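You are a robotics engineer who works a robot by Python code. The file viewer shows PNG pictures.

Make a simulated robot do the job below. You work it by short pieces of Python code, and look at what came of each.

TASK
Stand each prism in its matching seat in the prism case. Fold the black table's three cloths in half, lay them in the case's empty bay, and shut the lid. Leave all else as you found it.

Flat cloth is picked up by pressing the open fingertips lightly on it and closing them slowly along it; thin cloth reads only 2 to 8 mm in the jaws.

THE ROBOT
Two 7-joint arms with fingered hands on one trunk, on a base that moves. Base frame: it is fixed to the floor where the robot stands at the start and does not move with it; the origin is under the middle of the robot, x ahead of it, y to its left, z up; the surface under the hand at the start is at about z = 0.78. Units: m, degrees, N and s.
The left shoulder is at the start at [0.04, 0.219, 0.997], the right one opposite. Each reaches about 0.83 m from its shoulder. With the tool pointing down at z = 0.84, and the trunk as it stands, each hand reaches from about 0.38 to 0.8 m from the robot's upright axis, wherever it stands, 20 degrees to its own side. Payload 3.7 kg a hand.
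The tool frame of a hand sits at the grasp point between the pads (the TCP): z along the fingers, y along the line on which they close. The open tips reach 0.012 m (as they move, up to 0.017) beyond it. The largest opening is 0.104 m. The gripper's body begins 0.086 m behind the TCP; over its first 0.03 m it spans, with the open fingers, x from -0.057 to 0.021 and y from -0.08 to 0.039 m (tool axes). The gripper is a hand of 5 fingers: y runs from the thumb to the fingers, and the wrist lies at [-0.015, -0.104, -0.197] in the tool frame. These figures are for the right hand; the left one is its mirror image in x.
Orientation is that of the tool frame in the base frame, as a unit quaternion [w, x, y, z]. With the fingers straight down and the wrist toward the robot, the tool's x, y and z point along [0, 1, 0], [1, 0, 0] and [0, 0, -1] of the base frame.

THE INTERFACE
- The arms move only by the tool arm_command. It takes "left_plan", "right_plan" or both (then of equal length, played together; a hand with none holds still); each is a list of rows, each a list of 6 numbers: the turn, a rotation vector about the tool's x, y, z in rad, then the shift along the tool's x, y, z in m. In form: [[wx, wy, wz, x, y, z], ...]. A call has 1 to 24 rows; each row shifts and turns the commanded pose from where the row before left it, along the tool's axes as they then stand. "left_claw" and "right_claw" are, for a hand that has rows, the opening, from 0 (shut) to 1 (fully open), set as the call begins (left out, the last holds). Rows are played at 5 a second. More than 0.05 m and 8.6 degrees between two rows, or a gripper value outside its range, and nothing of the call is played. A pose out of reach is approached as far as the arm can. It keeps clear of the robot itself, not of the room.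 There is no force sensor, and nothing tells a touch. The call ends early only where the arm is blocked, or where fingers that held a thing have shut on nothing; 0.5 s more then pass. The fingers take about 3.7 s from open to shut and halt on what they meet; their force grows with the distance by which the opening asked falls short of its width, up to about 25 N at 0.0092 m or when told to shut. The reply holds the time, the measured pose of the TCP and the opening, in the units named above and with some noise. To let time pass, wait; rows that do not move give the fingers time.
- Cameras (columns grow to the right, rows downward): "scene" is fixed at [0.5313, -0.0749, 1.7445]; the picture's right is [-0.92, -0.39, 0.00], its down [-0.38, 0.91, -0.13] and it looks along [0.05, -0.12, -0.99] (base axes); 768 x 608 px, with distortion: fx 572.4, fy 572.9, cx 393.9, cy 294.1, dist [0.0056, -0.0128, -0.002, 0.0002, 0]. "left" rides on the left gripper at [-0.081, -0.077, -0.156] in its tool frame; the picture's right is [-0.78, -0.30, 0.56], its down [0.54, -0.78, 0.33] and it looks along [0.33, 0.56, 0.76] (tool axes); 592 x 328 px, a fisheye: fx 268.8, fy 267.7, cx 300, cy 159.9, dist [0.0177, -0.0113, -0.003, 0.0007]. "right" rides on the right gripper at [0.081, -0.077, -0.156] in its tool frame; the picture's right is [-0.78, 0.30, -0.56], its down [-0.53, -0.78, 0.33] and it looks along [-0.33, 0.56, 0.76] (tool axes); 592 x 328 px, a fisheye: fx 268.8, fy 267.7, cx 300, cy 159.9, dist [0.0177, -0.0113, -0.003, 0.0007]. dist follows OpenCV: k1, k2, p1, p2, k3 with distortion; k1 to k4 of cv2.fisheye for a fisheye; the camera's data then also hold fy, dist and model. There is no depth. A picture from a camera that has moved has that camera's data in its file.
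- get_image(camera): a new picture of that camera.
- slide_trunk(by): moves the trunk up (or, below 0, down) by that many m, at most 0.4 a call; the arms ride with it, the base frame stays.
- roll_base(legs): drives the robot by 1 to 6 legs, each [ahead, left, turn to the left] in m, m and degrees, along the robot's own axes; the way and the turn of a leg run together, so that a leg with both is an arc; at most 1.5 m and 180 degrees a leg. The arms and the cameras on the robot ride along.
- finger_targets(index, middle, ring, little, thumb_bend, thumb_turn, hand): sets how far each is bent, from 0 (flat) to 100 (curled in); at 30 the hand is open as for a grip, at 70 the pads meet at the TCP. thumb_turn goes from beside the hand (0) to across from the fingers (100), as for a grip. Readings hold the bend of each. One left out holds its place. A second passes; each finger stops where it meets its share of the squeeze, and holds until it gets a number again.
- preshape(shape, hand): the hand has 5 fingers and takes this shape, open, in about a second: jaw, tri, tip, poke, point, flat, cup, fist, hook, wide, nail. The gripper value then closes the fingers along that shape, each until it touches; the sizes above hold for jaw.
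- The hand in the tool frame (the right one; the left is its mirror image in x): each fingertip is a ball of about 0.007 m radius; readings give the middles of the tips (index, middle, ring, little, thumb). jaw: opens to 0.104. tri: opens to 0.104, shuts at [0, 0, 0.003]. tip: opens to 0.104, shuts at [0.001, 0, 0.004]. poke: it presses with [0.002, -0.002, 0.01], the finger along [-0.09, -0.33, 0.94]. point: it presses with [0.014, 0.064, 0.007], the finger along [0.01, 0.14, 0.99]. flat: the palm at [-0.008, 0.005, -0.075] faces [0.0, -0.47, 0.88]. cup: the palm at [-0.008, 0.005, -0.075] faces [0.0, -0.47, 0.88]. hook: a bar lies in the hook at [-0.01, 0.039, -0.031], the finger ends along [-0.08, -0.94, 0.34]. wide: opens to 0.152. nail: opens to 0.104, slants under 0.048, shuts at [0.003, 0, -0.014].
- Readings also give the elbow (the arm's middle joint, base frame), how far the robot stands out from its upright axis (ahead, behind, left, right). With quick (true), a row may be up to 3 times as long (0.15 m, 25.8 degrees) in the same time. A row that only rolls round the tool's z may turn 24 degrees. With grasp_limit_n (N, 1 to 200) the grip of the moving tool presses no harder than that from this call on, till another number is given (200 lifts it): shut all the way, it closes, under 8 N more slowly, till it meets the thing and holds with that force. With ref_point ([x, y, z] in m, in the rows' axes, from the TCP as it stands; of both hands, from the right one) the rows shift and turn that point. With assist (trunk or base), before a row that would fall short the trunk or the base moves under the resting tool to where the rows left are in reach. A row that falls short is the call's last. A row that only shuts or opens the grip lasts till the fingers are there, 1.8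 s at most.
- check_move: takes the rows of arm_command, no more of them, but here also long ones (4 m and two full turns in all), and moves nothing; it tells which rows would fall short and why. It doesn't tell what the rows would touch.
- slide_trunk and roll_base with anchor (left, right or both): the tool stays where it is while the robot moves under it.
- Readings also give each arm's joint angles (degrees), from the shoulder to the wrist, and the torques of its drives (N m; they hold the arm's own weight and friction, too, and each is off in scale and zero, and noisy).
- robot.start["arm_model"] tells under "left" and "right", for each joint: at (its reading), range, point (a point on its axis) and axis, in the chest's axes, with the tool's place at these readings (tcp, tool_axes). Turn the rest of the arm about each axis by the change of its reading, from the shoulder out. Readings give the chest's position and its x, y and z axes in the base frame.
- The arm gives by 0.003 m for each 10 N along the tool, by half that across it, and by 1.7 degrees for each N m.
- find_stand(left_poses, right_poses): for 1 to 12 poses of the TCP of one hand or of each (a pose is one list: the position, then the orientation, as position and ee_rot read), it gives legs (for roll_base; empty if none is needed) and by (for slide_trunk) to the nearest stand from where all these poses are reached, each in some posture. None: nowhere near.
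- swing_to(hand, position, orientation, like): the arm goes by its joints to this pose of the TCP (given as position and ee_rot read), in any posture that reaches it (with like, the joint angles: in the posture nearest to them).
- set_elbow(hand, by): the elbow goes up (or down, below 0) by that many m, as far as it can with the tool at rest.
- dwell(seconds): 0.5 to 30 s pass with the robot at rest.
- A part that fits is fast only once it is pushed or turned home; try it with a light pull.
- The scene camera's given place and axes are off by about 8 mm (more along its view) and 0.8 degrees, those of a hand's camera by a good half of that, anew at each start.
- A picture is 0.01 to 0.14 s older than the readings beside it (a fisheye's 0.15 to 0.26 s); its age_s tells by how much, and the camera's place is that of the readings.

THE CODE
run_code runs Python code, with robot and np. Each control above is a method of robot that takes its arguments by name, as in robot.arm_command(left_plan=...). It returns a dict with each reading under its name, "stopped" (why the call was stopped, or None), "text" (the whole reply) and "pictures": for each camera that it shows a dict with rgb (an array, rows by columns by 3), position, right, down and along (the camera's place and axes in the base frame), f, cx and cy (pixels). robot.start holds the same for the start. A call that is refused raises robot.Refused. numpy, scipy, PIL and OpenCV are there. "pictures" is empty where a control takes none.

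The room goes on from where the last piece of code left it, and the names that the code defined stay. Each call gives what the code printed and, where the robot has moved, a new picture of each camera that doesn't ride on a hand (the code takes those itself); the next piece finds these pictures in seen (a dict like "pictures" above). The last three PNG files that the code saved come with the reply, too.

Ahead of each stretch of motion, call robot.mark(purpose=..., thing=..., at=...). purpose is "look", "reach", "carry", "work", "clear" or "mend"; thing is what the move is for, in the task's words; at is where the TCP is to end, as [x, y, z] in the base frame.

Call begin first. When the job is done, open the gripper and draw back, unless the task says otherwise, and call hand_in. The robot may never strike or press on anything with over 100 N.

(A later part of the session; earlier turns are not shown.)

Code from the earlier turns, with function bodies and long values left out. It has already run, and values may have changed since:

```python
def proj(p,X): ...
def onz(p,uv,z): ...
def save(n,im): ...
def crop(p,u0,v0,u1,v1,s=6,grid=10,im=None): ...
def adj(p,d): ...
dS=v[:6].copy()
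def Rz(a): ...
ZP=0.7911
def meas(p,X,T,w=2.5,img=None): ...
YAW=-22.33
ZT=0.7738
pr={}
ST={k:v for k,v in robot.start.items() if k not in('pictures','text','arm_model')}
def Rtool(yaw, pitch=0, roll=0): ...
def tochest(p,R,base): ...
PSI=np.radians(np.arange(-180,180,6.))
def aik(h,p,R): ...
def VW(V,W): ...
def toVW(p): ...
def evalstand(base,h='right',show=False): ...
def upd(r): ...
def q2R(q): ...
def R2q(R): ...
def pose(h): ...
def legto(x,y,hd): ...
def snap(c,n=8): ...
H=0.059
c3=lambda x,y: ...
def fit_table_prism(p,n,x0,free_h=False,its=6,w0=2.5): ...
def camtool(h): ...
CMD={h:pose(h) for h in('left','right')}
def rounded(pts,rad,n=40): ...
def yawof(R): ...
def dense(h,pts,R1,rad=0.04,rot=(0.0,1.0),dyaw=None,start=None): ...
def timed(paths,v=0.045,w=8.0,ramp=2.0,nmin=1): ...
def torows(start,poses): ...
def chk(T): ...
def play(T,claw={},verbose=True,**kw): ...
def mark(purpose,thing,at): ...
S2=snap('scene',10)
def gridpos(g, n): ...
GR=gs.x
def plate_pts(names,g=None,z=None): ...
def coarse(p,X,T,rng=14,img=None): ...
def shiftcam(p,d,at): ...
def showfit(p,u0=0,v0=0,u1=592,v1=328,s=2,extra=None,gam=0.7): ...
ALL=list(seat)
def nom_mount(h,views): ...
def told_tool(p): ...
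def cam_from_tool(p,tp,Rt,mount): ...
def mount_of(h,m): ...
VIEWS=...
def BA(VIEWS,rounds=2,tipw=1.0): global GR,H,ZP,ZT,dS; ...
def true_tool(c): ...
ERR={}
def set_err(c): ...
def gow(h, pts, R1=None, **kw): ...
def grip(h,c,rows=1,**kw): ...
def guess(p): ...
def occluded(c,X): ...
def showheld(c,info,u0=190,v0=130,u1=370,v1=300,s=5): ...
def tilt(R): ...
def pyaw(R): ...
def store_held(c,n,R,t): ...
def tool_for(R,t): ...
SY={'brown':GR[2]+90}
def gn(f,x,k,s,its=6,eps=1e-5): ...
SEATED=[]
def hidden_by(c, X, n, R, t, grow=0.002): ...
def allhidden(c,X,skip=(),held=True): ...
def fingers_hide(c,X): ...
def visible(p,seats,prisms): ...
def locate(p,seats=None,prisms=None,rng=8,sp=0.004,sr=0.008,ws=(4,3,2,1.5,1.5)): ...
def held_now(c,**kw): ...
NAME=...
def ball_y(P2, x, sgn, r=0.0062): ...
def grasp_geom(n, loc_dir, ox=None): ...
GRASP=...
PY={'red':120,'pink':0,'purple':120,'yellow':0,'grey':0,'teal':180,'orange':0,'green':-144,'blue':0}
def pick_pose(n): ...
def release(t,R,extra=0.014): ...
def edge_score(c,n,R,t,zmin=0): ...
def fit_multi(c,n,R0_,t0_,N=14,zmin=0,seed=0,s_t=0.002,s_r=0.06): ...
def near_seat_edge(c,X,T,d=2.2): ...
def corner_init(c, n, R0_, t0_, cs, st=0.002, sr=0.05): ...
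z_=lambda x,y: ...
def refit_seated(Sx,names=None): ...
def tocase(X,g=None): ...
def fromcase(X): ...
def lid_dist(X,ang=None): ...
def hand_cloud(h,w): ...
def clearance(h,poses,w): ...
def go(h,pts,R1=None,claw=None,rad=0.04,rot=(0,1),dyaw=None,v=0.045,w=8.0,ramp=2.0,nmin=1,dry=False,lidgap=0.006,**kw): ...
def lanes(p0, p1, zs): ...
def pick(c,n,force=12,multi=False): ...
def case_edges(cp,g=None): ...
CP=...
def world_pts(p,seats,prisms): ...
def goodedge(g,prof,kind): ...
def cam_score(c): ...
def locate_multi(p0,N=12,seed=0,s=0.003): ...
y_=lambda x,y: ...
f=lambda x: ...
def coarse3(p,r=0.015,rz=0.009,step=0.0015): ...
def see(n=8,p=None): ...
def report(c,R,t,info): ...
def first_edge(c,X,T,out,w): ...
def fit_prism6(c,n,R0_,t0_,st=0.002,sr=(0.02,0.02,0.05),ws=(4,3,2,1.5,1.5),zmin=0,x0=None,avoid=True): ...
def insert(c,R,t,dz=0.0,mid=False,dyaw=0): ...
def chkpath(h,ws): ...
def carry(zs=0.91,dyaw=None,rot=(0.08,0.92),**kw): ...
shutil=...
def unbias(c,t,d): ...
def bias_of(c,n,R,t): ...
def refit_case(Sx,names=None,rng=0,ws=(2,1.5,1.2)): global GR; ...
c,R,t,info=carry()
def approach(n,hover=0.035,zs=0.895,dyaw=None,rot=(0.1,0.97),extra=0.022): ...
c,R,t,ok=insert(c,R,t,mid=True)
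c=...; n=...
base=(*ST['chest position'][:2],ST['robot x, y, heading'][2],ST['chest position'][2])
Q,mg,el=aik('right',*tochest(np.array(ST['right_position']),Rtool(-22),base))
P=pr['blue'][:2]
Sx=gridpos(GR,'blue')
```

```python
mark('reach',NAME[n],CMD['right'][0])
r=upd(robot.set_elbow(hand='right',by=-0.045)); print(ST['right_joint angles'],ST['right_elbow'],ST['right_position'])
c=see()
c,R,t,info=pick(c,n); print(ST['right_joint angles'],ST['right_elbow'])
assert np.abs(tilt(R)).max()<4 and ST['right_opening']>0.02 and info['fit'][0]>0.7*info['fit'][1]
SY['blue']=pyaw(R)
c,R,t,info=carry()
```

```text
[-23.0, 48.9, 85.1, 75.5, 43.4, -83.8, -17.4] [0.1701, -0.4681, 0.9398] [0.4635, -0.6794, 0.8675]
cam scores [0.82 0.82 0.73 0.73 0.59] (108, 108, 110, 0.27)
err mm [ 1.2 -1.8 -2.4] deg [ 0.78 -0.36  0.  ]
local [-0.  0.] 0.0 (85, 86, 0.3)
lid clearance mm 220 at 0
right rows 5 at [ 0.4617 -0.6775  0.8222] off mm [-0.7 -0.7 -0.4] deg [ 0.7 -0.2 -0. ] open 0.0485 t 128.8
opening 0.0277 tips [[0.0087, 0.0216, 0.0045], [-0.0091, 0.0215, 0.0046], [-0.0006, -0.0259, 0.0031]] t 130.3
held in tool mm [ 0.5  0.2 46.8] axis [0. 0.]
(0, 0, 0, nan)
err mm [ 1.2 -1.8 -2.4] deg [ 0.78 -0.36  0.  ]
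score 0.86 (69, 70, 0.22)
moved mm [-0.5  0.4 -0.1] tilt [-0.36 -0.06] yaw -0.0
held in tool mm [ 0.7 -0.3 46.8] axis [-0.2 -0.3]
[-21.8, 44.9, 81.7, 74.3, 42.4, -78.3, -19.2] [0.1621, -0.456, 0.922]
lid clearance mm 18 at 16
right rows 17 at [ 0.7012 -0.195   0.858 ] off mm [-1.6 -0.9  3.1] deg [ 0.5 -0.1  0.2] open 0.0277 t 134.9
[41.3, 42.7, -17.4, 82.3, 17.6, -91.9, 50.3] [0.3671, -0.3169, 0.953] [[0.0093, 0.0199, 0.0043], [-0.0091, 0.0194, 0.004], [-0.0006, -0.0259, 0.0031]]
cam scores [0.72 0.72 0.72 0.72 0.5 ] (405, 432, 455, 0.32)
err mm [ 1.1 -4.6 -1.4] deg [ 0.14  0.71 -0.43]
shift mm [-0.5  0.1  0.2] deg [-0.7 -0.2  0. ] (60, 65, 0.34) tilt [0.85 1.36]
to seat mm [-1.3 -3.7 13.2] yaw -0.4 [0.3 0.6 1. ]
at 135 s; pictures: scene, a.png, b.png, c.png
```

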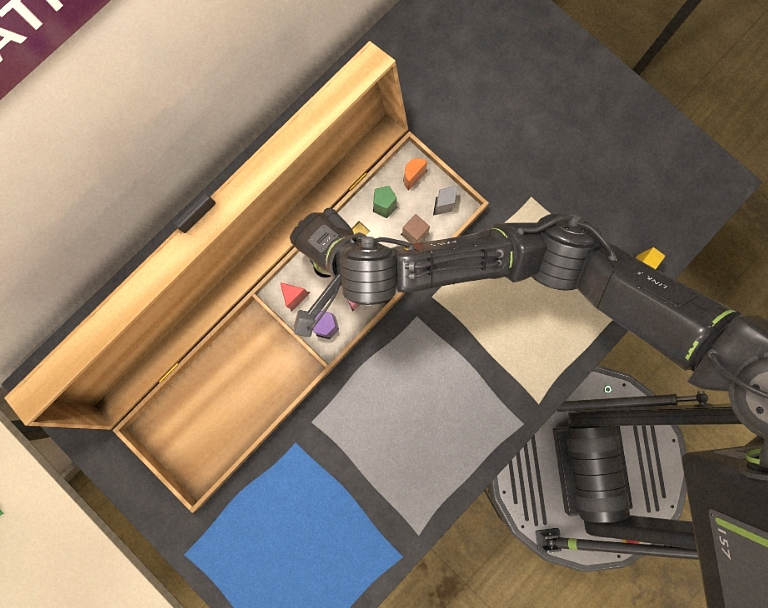

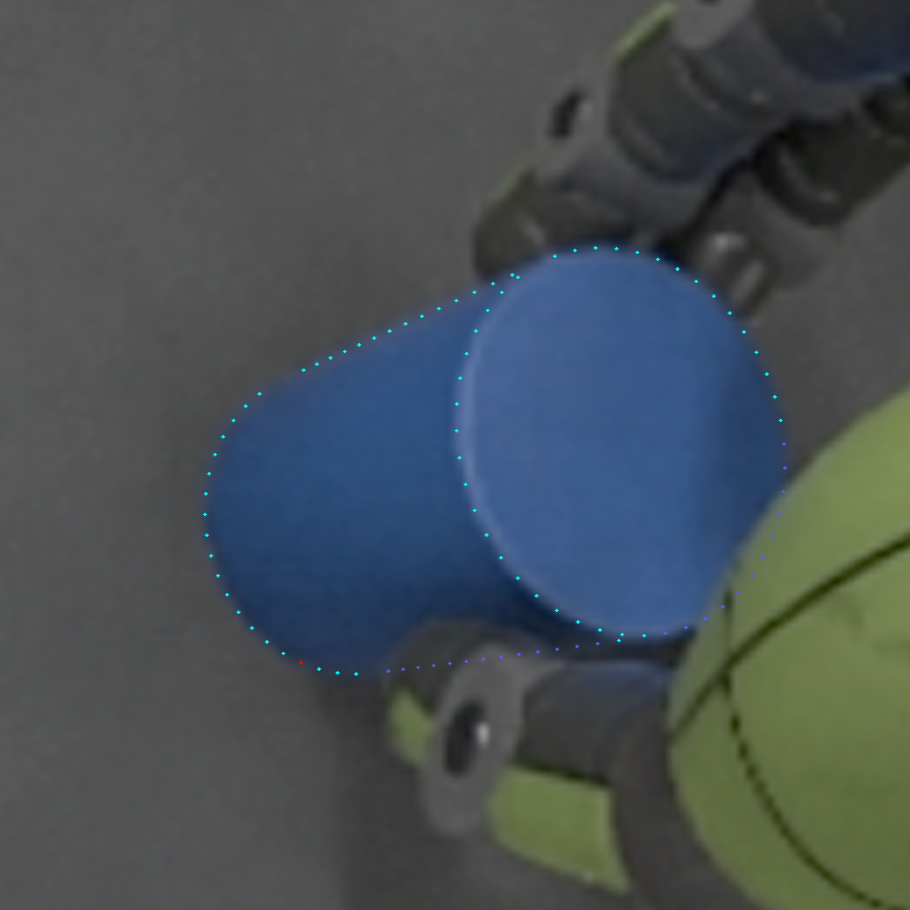

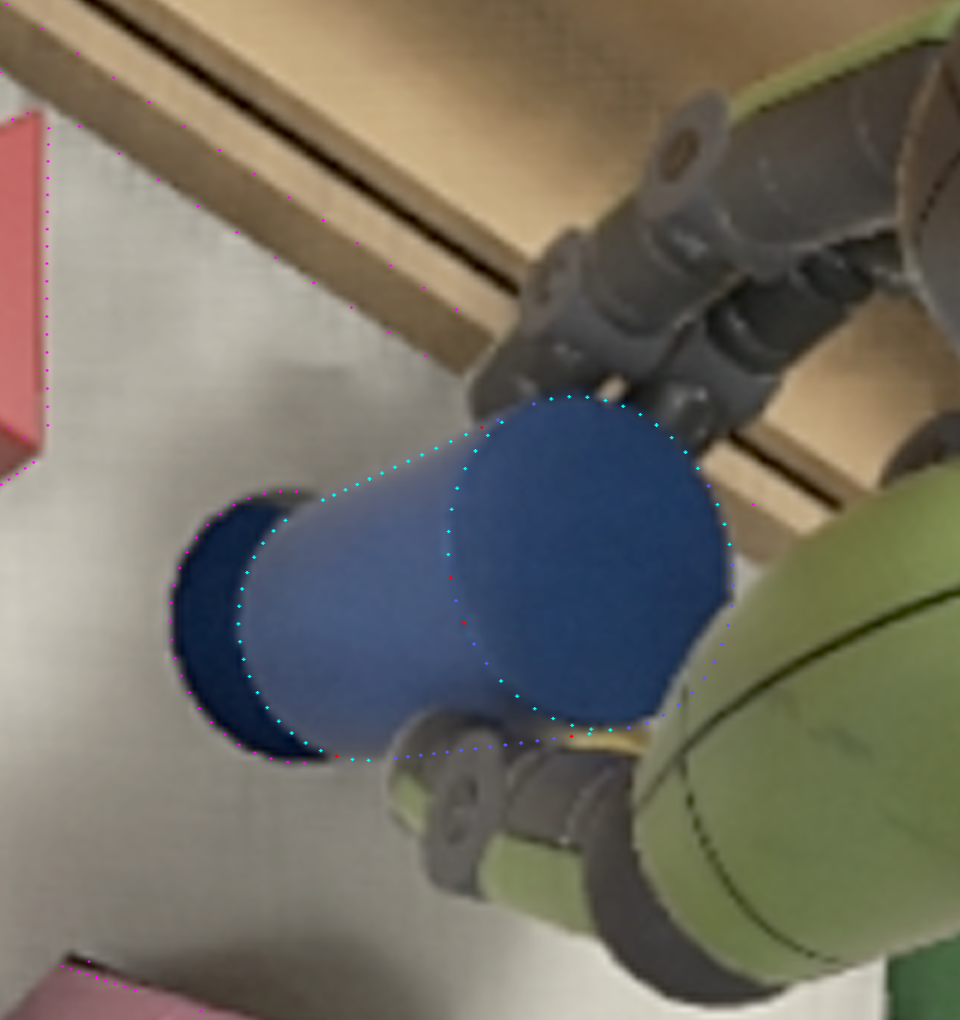

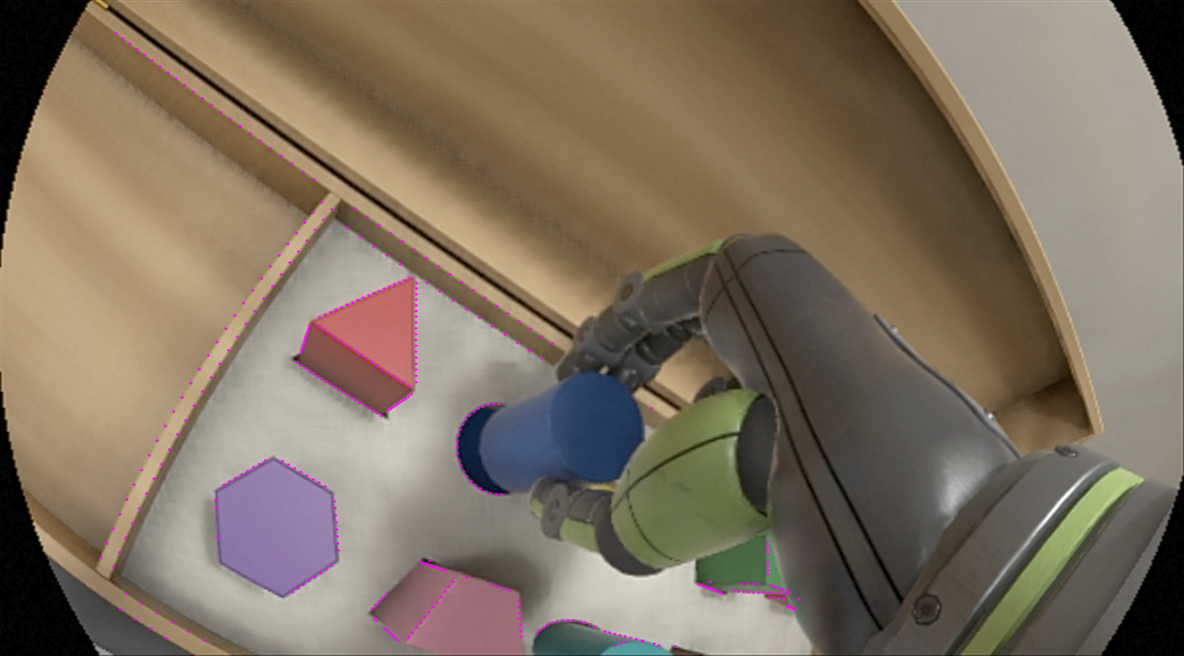

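```python
c,R,t,ok=insert(c,R,t,mid=True)
if ok: release(t,R,0.016)
```

```text
held in tool mm [ 0.2 -0.5 46.6] axis [ 0.4 -0.8]
err mm [ 1.1 -4.6 -1.4] deg [ 0.14  0.71 -0.43]
lid clearance mm 15 at 4
right rows 5 at [ 0.7014 -0.1925  0.8406] off mm [-2.  -1.   3.9] deg [ 0.4 -0.1  0.1] open 0.0277 t 136.2
score 0.74
shift mm [ 0.5 -0.5 -0.9] deg [ 0.7 -0.2 -0. ] (39, 46, 0.38) tilt [ 0.03 -0.77]
to seat floor mm [-0.3 -0.   7.7] yaw -0.1
lid clearance mm 14 at 2
right rows 3 at [ 0.702  -0.1922  0.8334] off mm [-1.4 -0.7  3.7] deg [ 0.4 -0.1  0.1] open 0.0279 t 137.1
score 0.75
shift mm [ 0.6 -0.5 -1. ] deg [ 0.6 -0.2 -0. ] (38, 43, 0.32) tilt [-0.02 -0.65]
to seat floor mm [ 0.3 -0.3  0.4] yaw -0.0
err mm [ 0.8 -4.9 -0. ] deg [ 0.23  0.9  -0.46]
seated
opening 0.0451 tips [[0.009, 0.0294, 0.0038], [-0.0091, 0.0292, 0.0038], [0.0001, -0.0316, 0.0026]] t 138.4
at 138 s; pictures: scene, a.png
```

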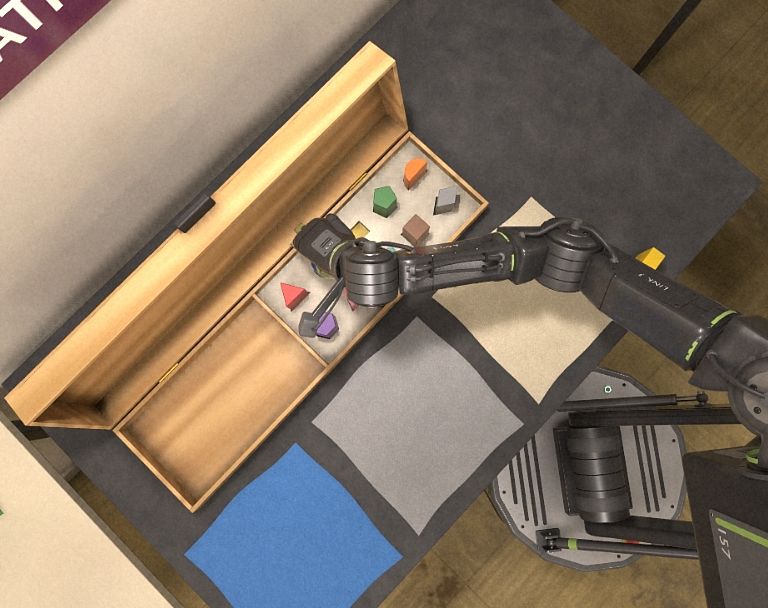

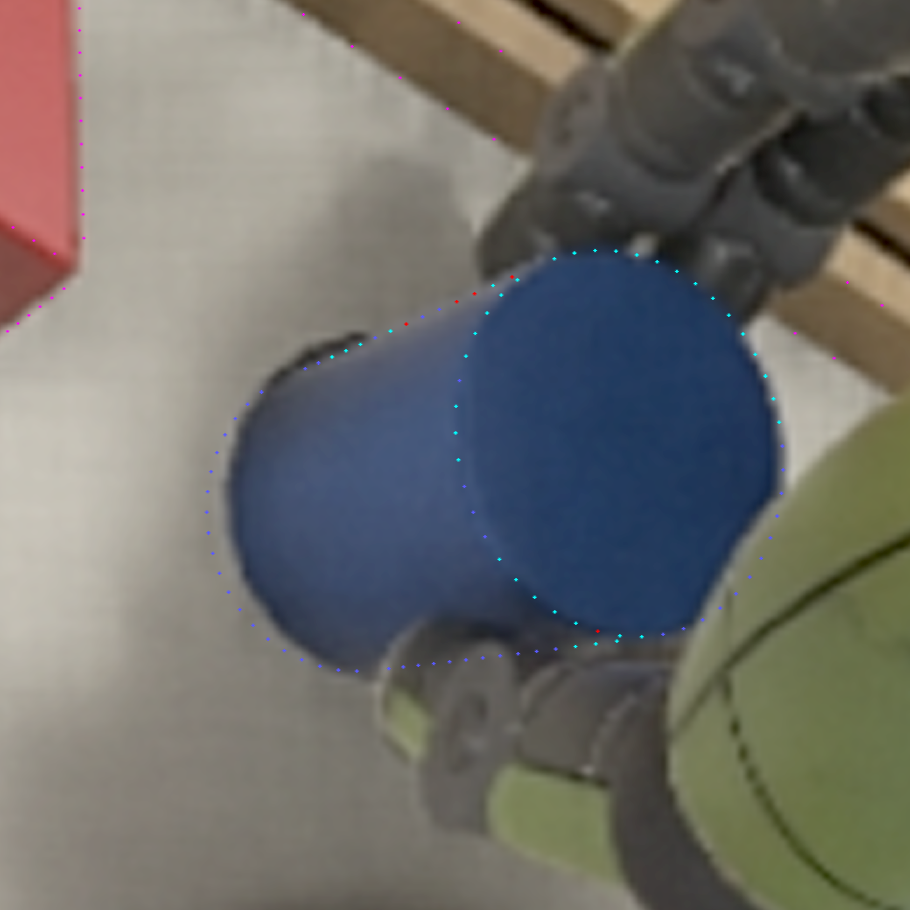

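```python
TY=GR[2]; GRASP['yellow']=(0,0.0005); PY['yellow']=-180
def cs(a,b,z): return fromcase([a,b,z])
print('purple VW',toVW(GR), 'pick',pick_pose('yellow')[0],yawof(pick_pose('yellow')[1]))
def bestlow(h,p,R,base):
    r=aik(h,*tochest(p,R,base))
    if r is None: return -99
    Q,mg,el=r; s=1 if h=='left' else -1
    ok=(s*el[:,1]>0.2)&(el[:,2]+base[3]>0.88)&(np.abs(Q[0,0,:,2])<110)
    return np.where(ok,mg[0,0],-50).max()
CL=dict(grey=0.168,blue=0.455,beige=-0.125); BAYB=0.198
def tasks():
    T={}
    T['yellow']=[('right',pick_pose('yellow')[0],pick_pose('yellow')[1]),('right',np.r_[gridpos(GR,'yellow'),0.828],Rtool(-22)),('right',np.r_[gridpos(GR,'yellow'),0.91],Rtool(-22))]
    for k,W in CL.items():
        T[k]=[(h,np.r_[VW(0.433,W+s*0.1),z],Rtool(YAW-s*15)) for h,s in(('left',1),('right',-1)) for z in(0.785,0.93)]
    T['lay']=[(h,cs(a,BAYB+s*0.1,z),Rtool(TY-s*15,pt)) for h,s in(('left',1),('right',-1)) for a,z,pt in((0.09,0.795,25),(0.0,0.93,15))]
    return T
T_=tasks(); out=[]
for V in(-0.06,-0.03,0,0.03,0.06):
  for W in(0.15,0.2,0.25,0.3,0.35):
    for hd in(-22,-10):
      for tz in(1.04,1.118,1.19):
        b=(*VW(V,W),hd,tz); o={k:int(min(bestlow(*x,b) for x in v)) for k,v in T_.items()}; out.append((V,W,hd,tz,o))
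for keys in(('yellow','grey','lay'),('yellow','grey','lay','blue'),('yellow',),('grey','lay','blue')):
    print(keys)
    for r in sorted(out,key=lambda r:-min(r[4][k] for k in keys))[:5]: print('  ',r)
```

```text
purple VW [0.6523 0.1588] pick [ 0.2059 -0.391   0.8202] -17.17113358759798
('yellow', 'grey', 'lay')
   (0, 0.3, -22, 1.04, {'yellow': 22, 'grey': 16, 'blue': 17, 'beige': -50, 'lay': 38})
   (0, 0.25, -22, 1.04, {'yellow': 26, 'grey': 15, 'blue': 21, 'beige': -50, 'lay': 30})
   (0, 0.3, -22, 1.118, {'yellow': 19, 'grey': 15, 'blue': 16, 'beige': -50, 'lay': 30})
   (0, 0.35, -22, 1.04, {'yellow': 15, 'grey': 19, 'blue': 16, 'beige': -99, 'lay': 44})
   (0, 0.25, -22, 1.118, {'yellow': 23, 'grey': 14, 'blue': 20, 'beige': -50, 'lay': 23})
('yellow', 'grey', 'lay', 'blue')
   (0, 0.3, -22, 1.04, {'yellow': 22, 'grey': 16, 'blue': 17, 'beige': -50, 'lay': 38})
   (0, 0.25, -22, 1.04, {'yellow': 26, 'grey': 15, 'blue': 21, 'beige': -50, 'lay': 30})
   (0, 0.3, -22, 1.118, {'yellow': 19, 'grey': 15, 'blue': 16, 'beige': -50, 'lay': 30})
   (0, 0.35, -22, 1.04, {'yellow': 15, 'grey': 19, 'blue': 16, 'beige': -99, 'lay': 44})
   (0, 0.25, -22, 1.118, {'yellow': 23, 'grey': 14, 'blue': 20, 'beige': -50, 'lay': 23})
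('yellow',)
   (0.06, 0.3, -22, 1.19, {'yellow': 40, 'grey': 4, 'blue': 6, 'beige': -50, 'lay': 39})
   (0, 0.3, -10, 1.04, {'yellow': 39, 'grey': 7, 'blue': 23, 'beige': -99, 'lay': 21})
   (0, 0.35, -10, 1.04, {'yellow': 39, 'grey': -50, 'blue': 16, 'beige': -99, 'lay': -50})
   (0.06, 0.35, -22, 1.04, {'yellow': 39, 'grey': 7, 'blue': 3, 'beige': -50, 'lay': 42})
   (0.06, 0.35, -22, 1.19, {'yellow': 38, 'grey': 7, 'blue': 4, 'beige': -99, 'lay': 44})
('grey', 'lay', 'blue')
   (-0.03, 0.3, -22, 1.04, {'yellow': -99, 'grey': 22, 'blue': 24, 'beige': -50, 'lay': 25})
   (-0.03, 0.35, -22, 1.04, {'yellow': -99, 'grey': 25, 'blue': 22, 'beige': -99, 'lay': 30})
   (-0.03, 0.35, -22, 1.118, {'yellow': -99, 'grey': 24, 'blue': 21, 'beige': -99, 'lay': 16})
   (0, 0.3, -22, 1.04, {'yellow': 22, 'grey': 16, 'blue': 17, 'beige': -50, 'lay': 38})
   (0, 0.35, -22, 1.04, {'yellow': 15, 'grey': 19, 'blue': 16, 'beige': -99, 'lay': 44})
at 138 s; pictures: none, as the robot has not moved
```

```python
n='yellow'; B1=np.r_[VW(-0.005,0.30),YAW]; B0=np.array(ST['robot x, y, heading']); DZ=-0.055
tp,Rt,w=pick_pose(n); hp=np.r_[tp[:2],ZT+H+0.035]
loc_=Rz(-B1[2])@(hp-np.r_[B1[:2],0]); p_now=Rz(B0[2])@loc_+np.r_[B0[:2],-DZ]; R_now=Rz(B0[2]-B1[2])@Rt; print(p_now,yawof(R_now))
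p0=CMD['right'][0]; mark('clear',NAME['blue'],p_now)
go('right',[np.r_[p0[:2],0.90],p_now],R_now,rad=0.04,rot=(0.15,1))
def resync(hs=('left','right')):
    for h in hs: CMD[h]=pose(h); ERR[h]=(np.zeros(3),np.eye(3))
mark('reach',NAME[n],hp-[0,0,DZ])
r=upd(robot.roll_base(legs=[legto(*B1)])); print(ST['robot x, y, heading'],B1,ST['right_position'])
mark('reach',NAME[n],hp)
r=upd(robot.slide_trunk(by=DZ)); resync(); print(ST['right_position'],hp,ST['right_joint angles'],ST['right_elbow'],ST['left_position'],ST['chest position'])
Sx=adj(snap('scene',8),dS); refit_case(Sx); refit_seated(Sx,['blue'])
c=see(); save('a.png',showfit(c))
```

```text
[ 0.5547 -0.3881  0.9227] 33.05886641240202
lid clearance mm 9 at 0
right rows 10 at [ 0.553  -0.3894  0.925 ] off mm [-1.7 -1.3  2.3] deg [ 0.5 -0.1  0.1] open 0.0449 t 141.0
[0.1081, 0.2782, -21.7] [  0.1094   0.2794 -22.33  ] [0.2104, -0.3882, 0.925]
[0.2097, -0.3888, 0.8714] [ 0.2059 -0.391   0.8677] [-11.0, 56.9, 52.2, 97.3, 71.9, -92.9, -22.7] [-0.0541, -0.189, 0.9038] [0.6308, 0.2051, 1.121] [0.1086, 0.2754, 1.0628]
case moved [-0.  0.] -0.0 606 0.08
blue off seat [-0.7 -0. ] -0.4 (43, 45, 0.18)
cam scores [0.9  0.9  0.9  0.9  0.55] (163, 164, 166, 0.18)
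err mm [-2.4 -1.3 -3.3] deg [-0.23  0.07 -0.1 ]
at 145 s; pictures: scene, a.png
```

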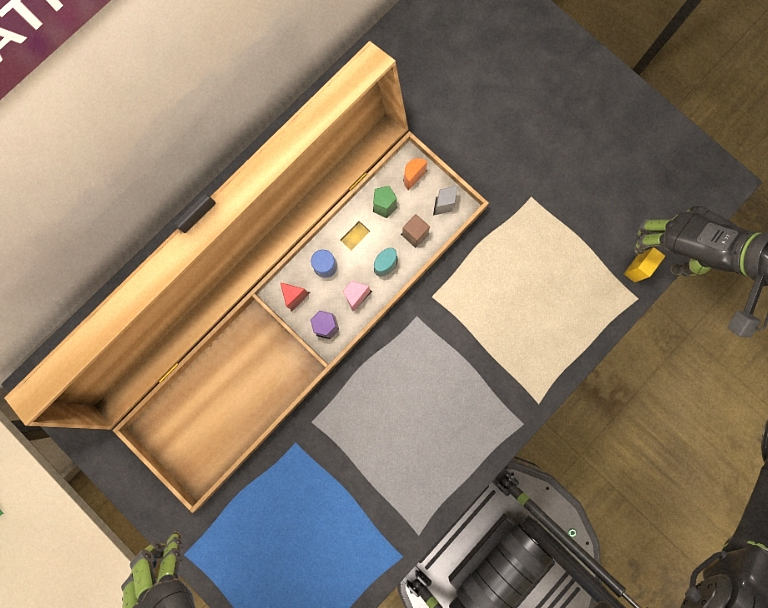

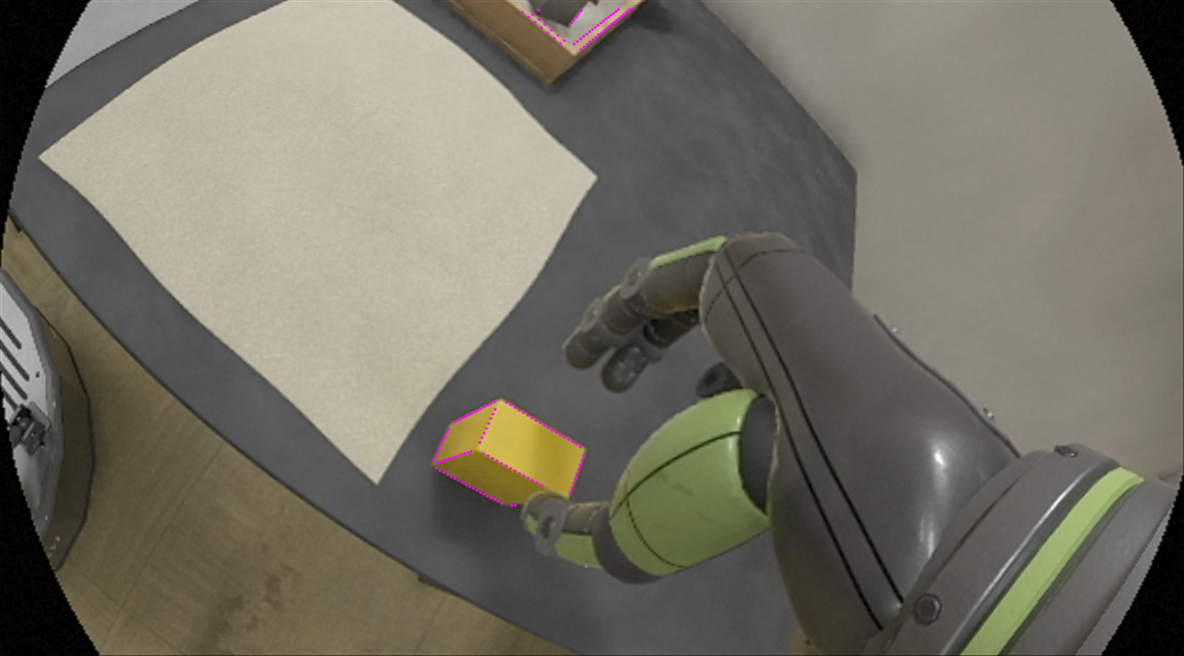

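```python
c,R,t,info=pick(c,n)
assert np.abs(tilt(R)).max()<4 and ST['right_opening']>0.015 and info['fit'][0]>0.7*info['fit'][1]
c,R,t,info=carry()
```

```text
local [0.1 0. ] 0.5 (160, 161, 0.16)
lid clearance mm 402 at 4
right rows 5 at [ 0.2081 -0.3894  0.8218] off mm [-0.3  0.2 -1.7] deg [-0.   0.2  0.2] open 0.0384 t 146.7
opening 0.0212 tips [[0.0091, 0.0164, 0.0035], [-0.0079, 0.0159, 0.0035], [-0.001, -0.0188, 0.0018]] t 148.4
held in tool mm [ 0.5 -0.5 46.8] axis [-0.  0.]
(0, 0, 0, nan)
err mm [-2.4 -1.3 -3.3] deg [-0.23  0.07 -0.1 ]
score 0.96 (133, 137, 0.12)
moved mm [0.1 0.4 2.1] tilt [ 0.27 -0.31] yaw -0.2
held in tool mm [ 0.9 -0.5 44.7] axis [-0.2  0.3]
lid clearance mm 20 at 15
right rows 16 at [ 0.6794 -0.2616  0.8505] off mm [ 0.5  0.1 -3.1] deg [0.1 0.3 0.2] open 0.0197 t 153.0
[73.6, 19.8, -36.2, 38.7, 38.5, -66.9, 4.9] [0.3021, -0.1399, 0.9941] [[0.0091, 0.0164, 0.0035], [-0.0079, 0.0159, 0.0035], [0.0011, -0.0175, 0.0027]]
cam scores [0.68 0.68 0.68 0.68 0.68] (508, 560, 607, 0.32)
err mm [-2.4 -3.1 -8.4] deg [ 0.41  1.14 -0.62]
shift mm [-0.1  0.6 -0.2] deg [-1.2 -0.7 -0.8] (128, 135, 0.27) tilt [0.37 0.5 ]
to seat mm [-0.5 -1.6  6.7] yaw -1.4 [0.3 0.5 1. ]
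at 153 s; pictures: scene, a.png, b.png, c.png
```

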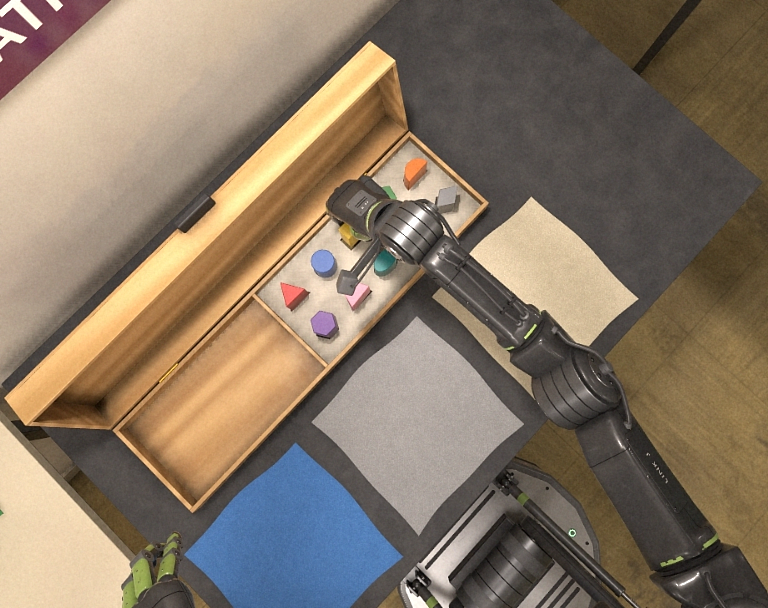

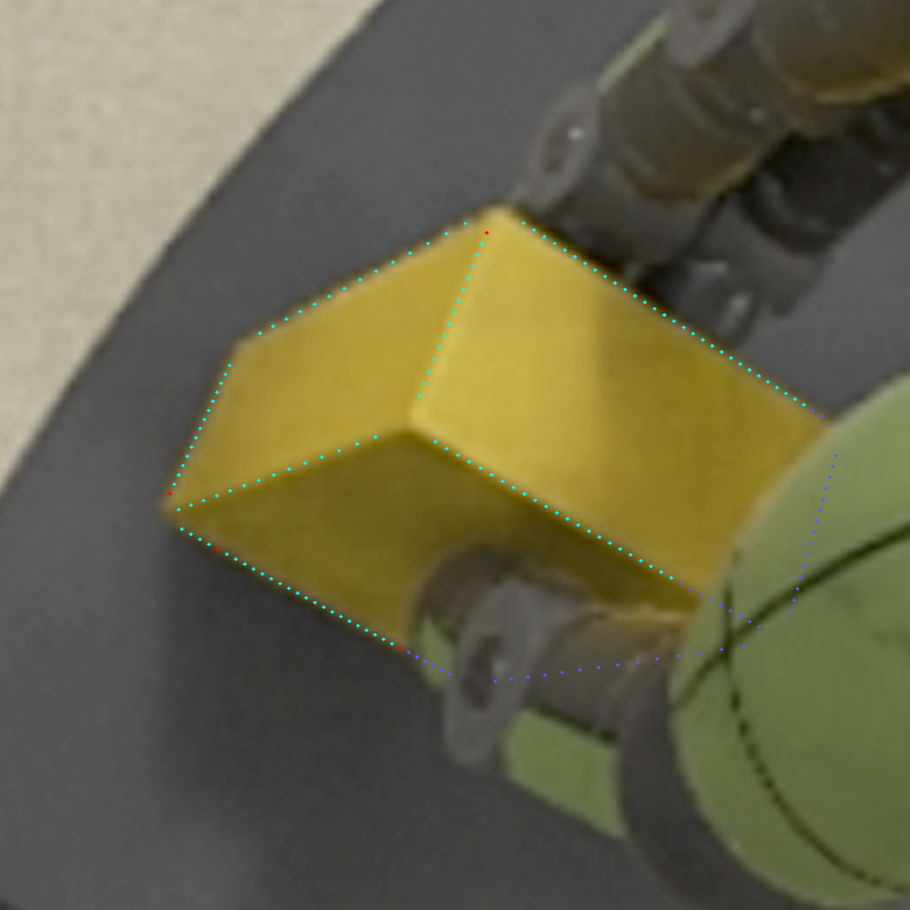

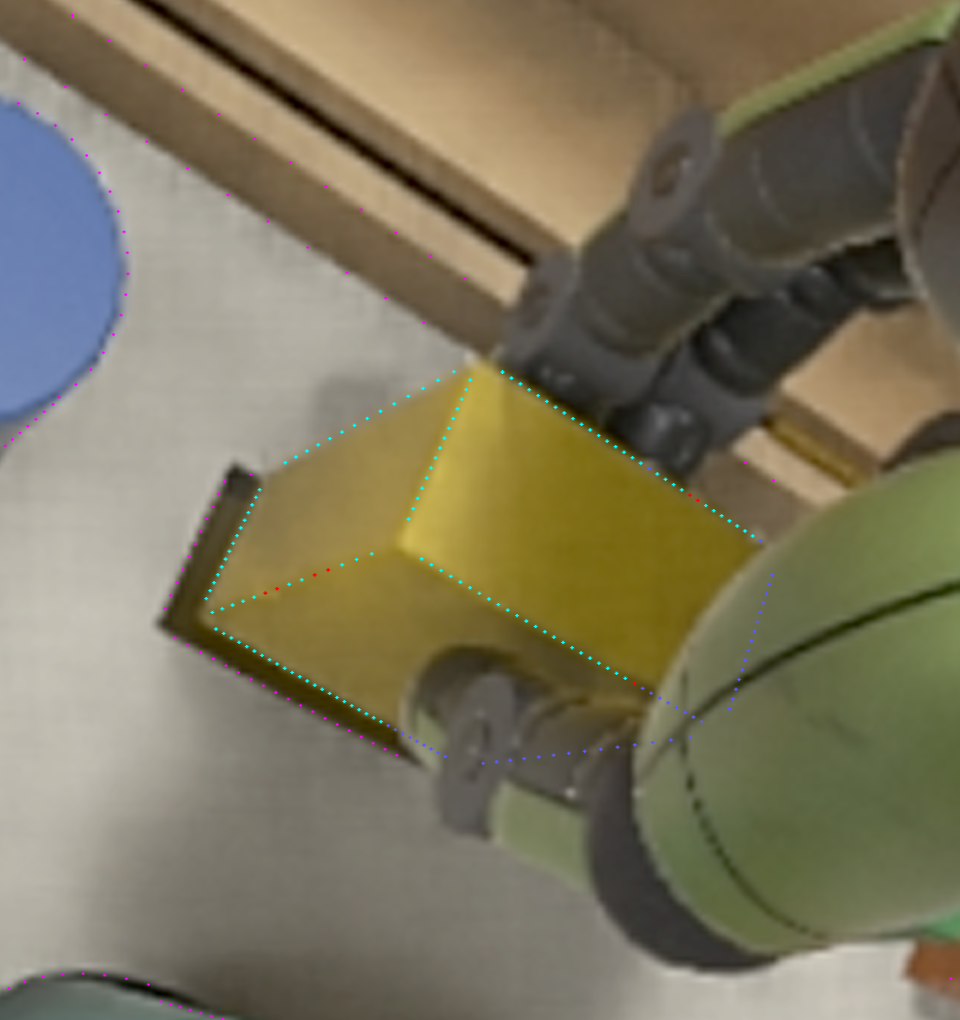

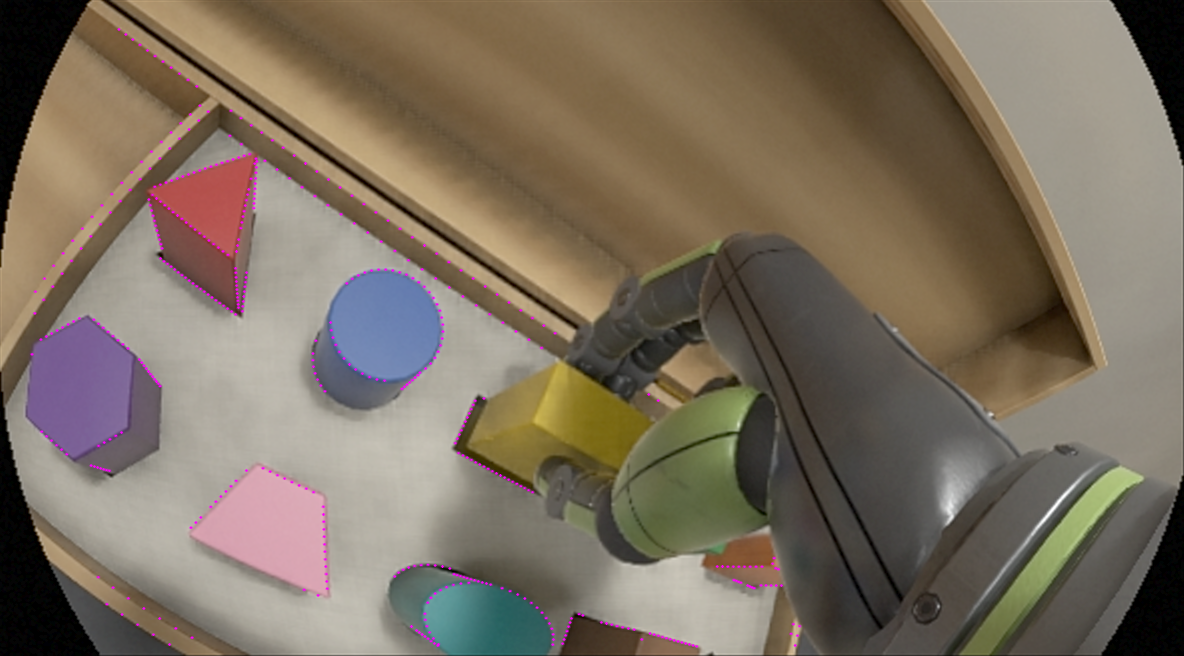

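```python
c,R,t,ok=insert(c,R,t,mid=True)
if ok: release(t,R,0.018)
```

```text
held in tool mm [ 0.8 -0.  44.9] axis [ 0.6 -0.7]
err mm [-2.4 -3.1 -8.4] deg [ 0.41  1.14 -0.62]
lid clearance mm 16 at 3
right rows 4 at [ 0.6793 -0.2607  0.8389] off mm [ 0.2 -0.1 -3. ] deg [-0.1  0.2  0.1] open 0.0197 t 154.1
score 0.67
shift mm [-0.1 -0.1  0.3] deg [-0.3 -0.1  0.3] (95, 97, 0.25) tilt [-0.16  0.6 ]
to seat floor mm [-0.4 -0.6  8.3] yaw 0.2
lid clearance mm 15 at 2
right rows 3 at [ 0.6797 -0.2599  0.8334] off mm [ 0.6  0.7 -1.5] deg [-0.1  0.   0.1] open 0.0199 t 155.1
score 0.66
shift mm [ 0.  -0.2  0.2] deg [-0.2  0.6  0.5] (90, 92, 0.22) tilt [0.46 0.46]
to seat floor mm [-0.8 -0.6  1.5] yaw 0.2
err mm [-2.9 -3.1 -7. ] deg [ 0.16  1.04 -0.85]
seated
opening 0.0405 tips [[0.0091, 0.0271, 0.0037], [-0.0071, 0.0268, 0.003], [0.0003, -0.0287, 0.0034]] t 156.6
at 157 s; pictures: scene, a.png
```

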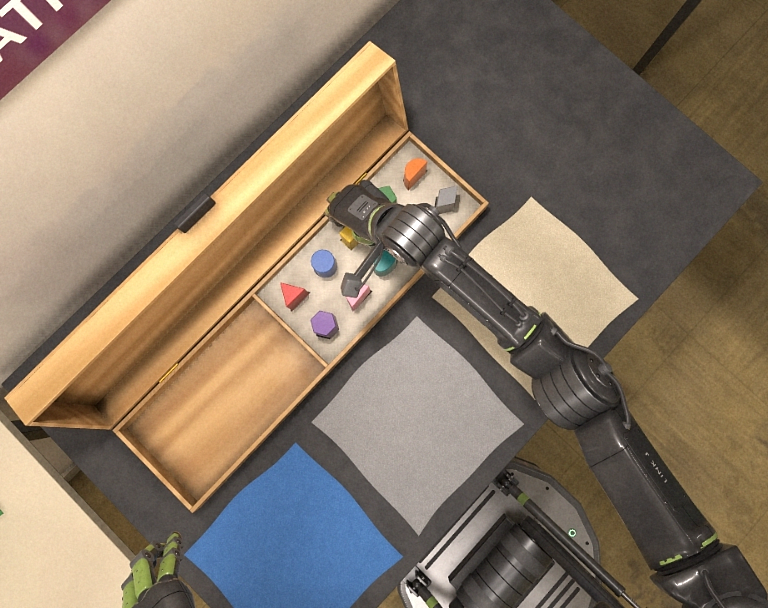

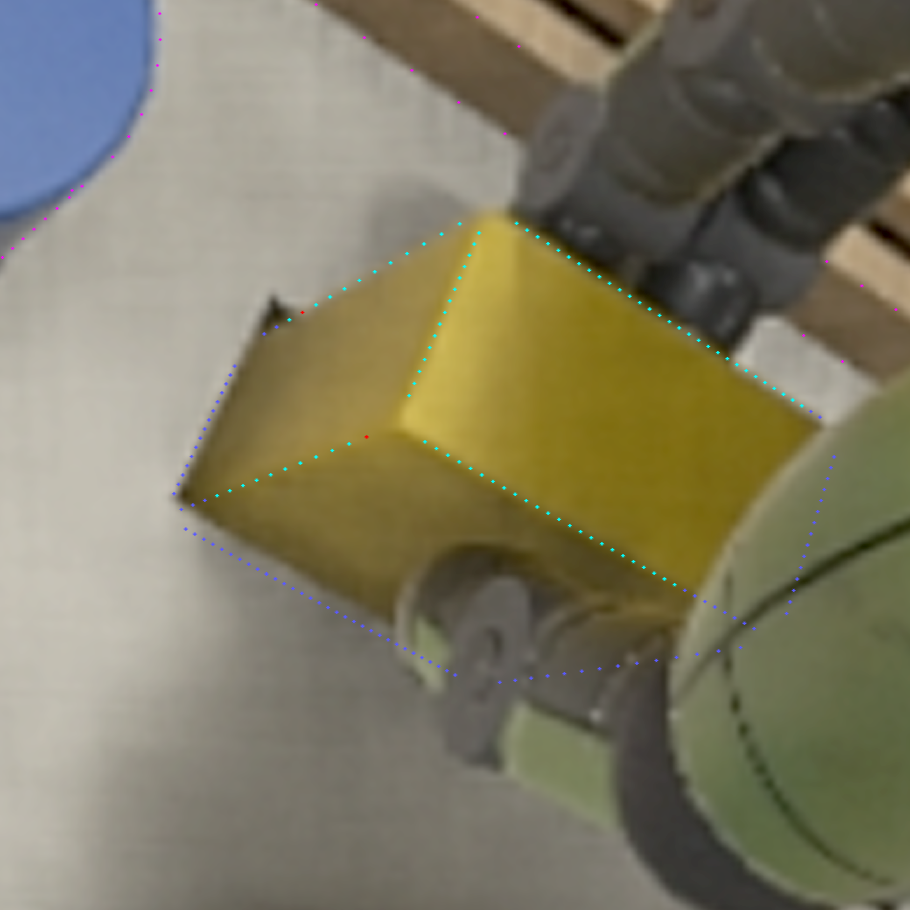

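```python
def trace_cloth(p,center,z,poly0,n=24):
    # refine a rough quad (VW) to an outline by edge search
    out=[]
    for A,B in zip(poly0,np.roll(poly0,-1,0)):
        f=np.linspace(0.03,0.97,n)[:,None]; Q=A+(B-A)*f; X=np.c_[Q,np.full(n,z)]@Rz(YAW).T; T=np.tile(Rz(YAW)@np.r_[(B-A)/np.linalg.norm(B-A),0],(n,1))
        m,nr,g,_=meas(p,X,T,7); Y=onz(p,m,z); Y[g<4]=np.nan; out.append(Y)
    return out
ZC=ZT+0.0015; Sall=adj(S2,dS)
rough={k:np.array([[0.303,W+0.125],[0.303,W-0.125],[0.558,W-0.125],[0.558,W+0.125]]) for k,W in dict(beige=-0.123,grey=0.171,blue=0.458).items()}
CLOTH={}
for k,q in rough.items():
    E=trace_cloth(Sall,None,ZC,q)
    if k=='blue':
        E2=trace_cloth(VIEWS[2]['c'],None,ZC,q); E=[np.where(np.isnan(a),b,a) for a,b in zip(E,E2)]
    CLOTH[k]=E; print(k)
    for nm,e in zip(('near','right','far','left'),E): v_=(e@Rz(YAW))[[0,2,6,11,17,21,23],:2]; print('  ',nm,np.round(v_[:,0 if nm in('near','far') else 1],3))
def pinch_pts(k,inset=0.022):
    near,right,far,left=[(e@Rz(YAW))[:,:2] for e in CLOTH[k]]; o={}
    for h,e,s in(('left',left,-1),('right',right,1)):
        W=np.nanmean(e[10:14,1])+s*inset; g=lambda e:np.interp(W,*e[~np.isnan(e[:,0])][np.argsort(e[~np.isnan(e[:,0])][:,1])][:,::-1].T)
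        o[h]=np.array([(g(near)+g(far))/2,W]); 
    return o
for k in CLOTH: print(k,pinch_pts(k))
base=(*ST['chest position'][:2],ST['robot x, y, heading'][2],ST['chest position'][2]); PP=pinch_pts('grey')
for h,s in(('left',1),('right',-1)):
    Q,mg,el=aik(h,*tochest(np.r_[VW(*PP[h]),0.785],Rtool(YAW-s*15),base))
    for k in np.where(mg[0,0]>0)[0][::2]: print(h,int(np.degrees(PSI[k])),int(mg[0,0,k]),np.round(Q[0,0,k]),el[k]+[0,0,base[3]])
print(ST['left_joint angles'],ST['right_joint angles'])
```

```text
beige
   near [0.308 0.311 0.313 0.31  0.31  0.305 0.302]
   right [-0.245 -0.245 -0.248 -0.255 -0.254 -0.252 -0.252]
   far [0.555 0.555 0.559 0.565 0.561 0.56  0.56 ]
   left [-0.003 -0.004 -0.005 -0.     0.002  0.004  0.006]
grey
   near [0.308 0.311 0.313 0.31  0.31  0.306 0.303]
   right [0.047 0.047 0.043 0.037 0.037 0.039 0.039]
   far [0.555 0.555 0.56  0.565 0.561 0.56  0.56 ]
   left [0.289 0.287 0.287 0.292 0.293 0.295 0.297]
blue
   near [0.31  0.312 0.313 0.311 0.31  0.305 0.302]
   right [0.338 0.338 0.335 0.329 0.329 0.331 0.331]
   far [0.555 0.555 0.559 0.566 0.562 0.56  0.56 ]
   left [0.581 0.579 0.579 0.584 0.586 0.587 0.59 ]
beige {'left': array([ 0.4351, -0.0217]), 'right': array([ 0.429 , -0.2328])}
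grey {'left': array([0.4352, 0.2699]), 'right': array([0.4292, 0.0586])}
blue {'left': array([0.4359, 0.5621]), 'right': array([0.4294, 0.3503])}
left -12 0 [ 16. -22. -27. 112. -20. -98.   3.] [0.1353 0.0919 0.789 ]
left 0 9 [  21.  -14.  -32.  112.  -12. -101.   13.] [0.1629 0.1336 0.7839]
left 12 12 [  26.   -6.  -39.  112.   -3. -102.   24.] [0.1924 0.174  0.789 ]
left 24 12 [  33.    1.  -46.  112.    5. -102.   34.] [0.2225 0.2113 0.8042]
left 36 14 [  40.    7.  -53.  112.   13. -100.   45.] [0.2518 0.2439 0.8287]
left 48 17 [ 48.  12. -62. 112.  21. -97.  55.] [0.2791 0.2704 0.8616]
left 59 21 [ 57.  16. -72. 112.  28. -93.  64.] [0.3033 0.2897 0.9013]
left 72 27 [ 67.  18. -82. 112.  34. -88.  73.] [0.3231 0.3008 0.9461]
left 84 32 [ 77.  19. -92. 112.  40. -82.  81.] [0.3378 0.3033 0.9941]
left 96 32 [  87.   18. -103.  112.   44.  -75.   89.] [0.3467 0.2971 1.0432]
left 108 32 [  97.   15. -113.  112.   48.  -67.   96.] [0.3495 0.2824 1.0912]
left 119 25 [ 105.   10. -122.  112.   51.  -59.  104.] [0.346  0.2599 1.1361]
left 132 16 [ 113.    5. -130.  112.   53.  -51.  111.] [0.3363 0.2307 1.1758]
left 144 9 [ 120.   -2. -137.  112.   53.  -43.  120.] [0.321  0.1958 1.2086]
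left 156 2 [ 126.   -9. -144.  112.   52.  -35.  130.] [0.3006 0.157  1.2332]
right -114 6 [ 117.   63. -140.  127.   44.  -42.   71.] [ 0.1829 -0.4965  1.1198]
right -102 17 [  96.   70. -115.  127.   47.  -50.   60.] [ 0.1658 -0.5101  1.0694]
right -90 17 [ 65.  71. -80. 127.  48. -58.  51.] [ 0.1505 -0.5125  1.0167]
right -78 17 [ 39.  67. -49. 127.  47. -66.  42.] [ 0.1377 -0.5038  0.9641]
right -66 17 [ 25.  59. -30. 127.  46. -74.  34.] [ 0.128  -0.4842  0.9137]
right -54 17 [ 18.  49. -18. 127.  43. -82.  26.] [ 0.1218 -0.4547  0.8679]
right -42 17 [ 14.  39. -10. 127.  39. -89.  17.] [ 0.1193 -0.4166  0.8285]
right -29 17 [ 13.  29.  -3. 127.  34. -96.   9.] [ 0.1207 -0.3714  0.7974]
right -18 13 [  13.   19.    3.  127.   28. -101.   -1.] [ 0.1259 -0.3212  0.7759]
right -6 9 [  14.    8.    9.  127.   21. -106.  -11.] [ 0.1347 -0.2681  0.7649]
right 6 6 [  16.   -2.   15.  127.   13. -109.  -23.] [ 0.1467 -0.2145  0.7649]
right 18 4 [  20.  -11.   22.  127.    4. -111.  -34.] [ 0.1614 -0.1628  0.7759]
right 29 2 [  24.  -21.   29.  127.   -5. -111.  -46.] [ 0.178  -0.1152  0.7974]
[114.2, 32.8, -74.6, 92.4, 79.2, -98.9, 57.3] [71.5, 20.0, -35.5, 38.9, 39.3, -64.7, 3.4]
at 157 s; pictures: none, as the robot has not moved
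```

```python
HS=(('left',1),('right',-1))
def go2(tg,claw=None,rad=0.04,rot=(0,1),v=0.045,w=8.0,ramp=2.0,nmin=1,dry=False,lidgap=0.006,world=True,**kw):
    paths={}
    for h,(pts,R1) in tg.items():
        et,eR=ERR[h] if world else(np.zeros(3),np.eye(3)); paths[h]=dense(h,[np.array(p)-et for p in pts],CMD[h][1] if R1 is None else eR.T@R1,rad,rot)
    T=timed(paths,v,w,ramp,nmin); c=chk(T)
    d=min(clearance(h,T[h],max(ST[h+'_opening'],0 if claw is None else claw*0.104)).min() for h in T); print('lid clearance mm',round(d*1e3),'rows',len(T[h]))
    if dry: print(c); return T
    if 'short' in c or 'every row is in reach' not in c: raise RuntimeError(c)
    if d<lidgap: raise RuntimeError('too near the lid')
    r=play(T,{} if claw is None else {h:claw for h in T},**kw)
    for h in T: print(h,ST[h+'_joint angles'],'elbow V,W,z',np.round(toVW(ST[h+'_elbow']),3),ST[h+'_elbow'][2])
    return r
mark('clear',NAME['yellow'],CMD['right'][0]+[0,0,0.03])
r=upd(robot.slide_trunk(by=0.03)); resync()
k='grey'; PP=pinch_pts(k); TOE=15
HP={h:np.r_[VW(*PP[h]),ZT+0.05] for h,s in HS}; RP={h:Rtool(YAW-s*TOE) for h,s in HS}
mark('reach','grey cloth',HP['left'])
r=upd(robot.preshape(shape='tri',hand='left'))
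p0=CMD['right'][0]
tg={'right':([p0+[0,0,0.025],np.r_[VW(0.52,0.045),0.885],HP['right']],RP['right']),'left':([HP['left']+[0,0,0.1],HP['left']],RP['left'])}
go2(tg,claw=0.5,rad=0.06,rot=(0.1,0.95))
Sx=adj(snap('scene',10),dS); refit_case(Sx); refit_seated(Sx,['yellow'])
pl,pr_=snap('left',10),snap('right',10)
save('a.png',np.vstack([showfit(pl),showfit(pr_)]))
save('b.png',crop(pl,225,130,365,300,6,im=np.clip(255*(pl['f32']/255.)**0.6,0,255).astype(np.uint8)))
print(ST['left_fingertips'],ST['right_fingertips'])
```

```text
lid clearance mm 12 rows 11
right rows 11 at [ 0.4193 -0.1086  0.8239] off mm [-0.   0.3  0.4] deg [ 0.5 -0.2 -0.3] open 0.0504 t 161.9
left rows 11 at [0.5045 0.0839 0.8247] off mm [-0.6 -0.3  1.2] deg [-0.1 -0.3  0.2] open 0.0514 t 161.9
right [23.7, 55.8, -25.7, 127.1, 45.9, -77.9, 32.1] elbow V,W,z [ 0.131 -0.177] 0.931
left [84.3, 18.6, -97.9, 112.6, 43.6, -78.2, 85.7] elbow V,W,z [0.337 0.603] 1.061
case moved [0. 0.] 0.0 542 0.07
yellow off seat [-0.4 -0.8] 0.0 (94, 94, 0.1)
[[-0.0091, 0.033, 0.0037], [0.0084, 0.032, 0.0035], [0.0252, -0.0071, -0.0553], [0.0364, -0.0078, -0.0618], [-0.0005, -0.0345, 0.0033]] [[0.0094, 0.0327, 0.0034], [-0.0081, 0.0335, 0.0045], [-0.0261, -0.007, -0.0557], [-0.0371, -0.008, -0.0621], [0.0005, -0.0343, 0.0034]]
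at 162 s; pictures: scene, a.png, b.png
```

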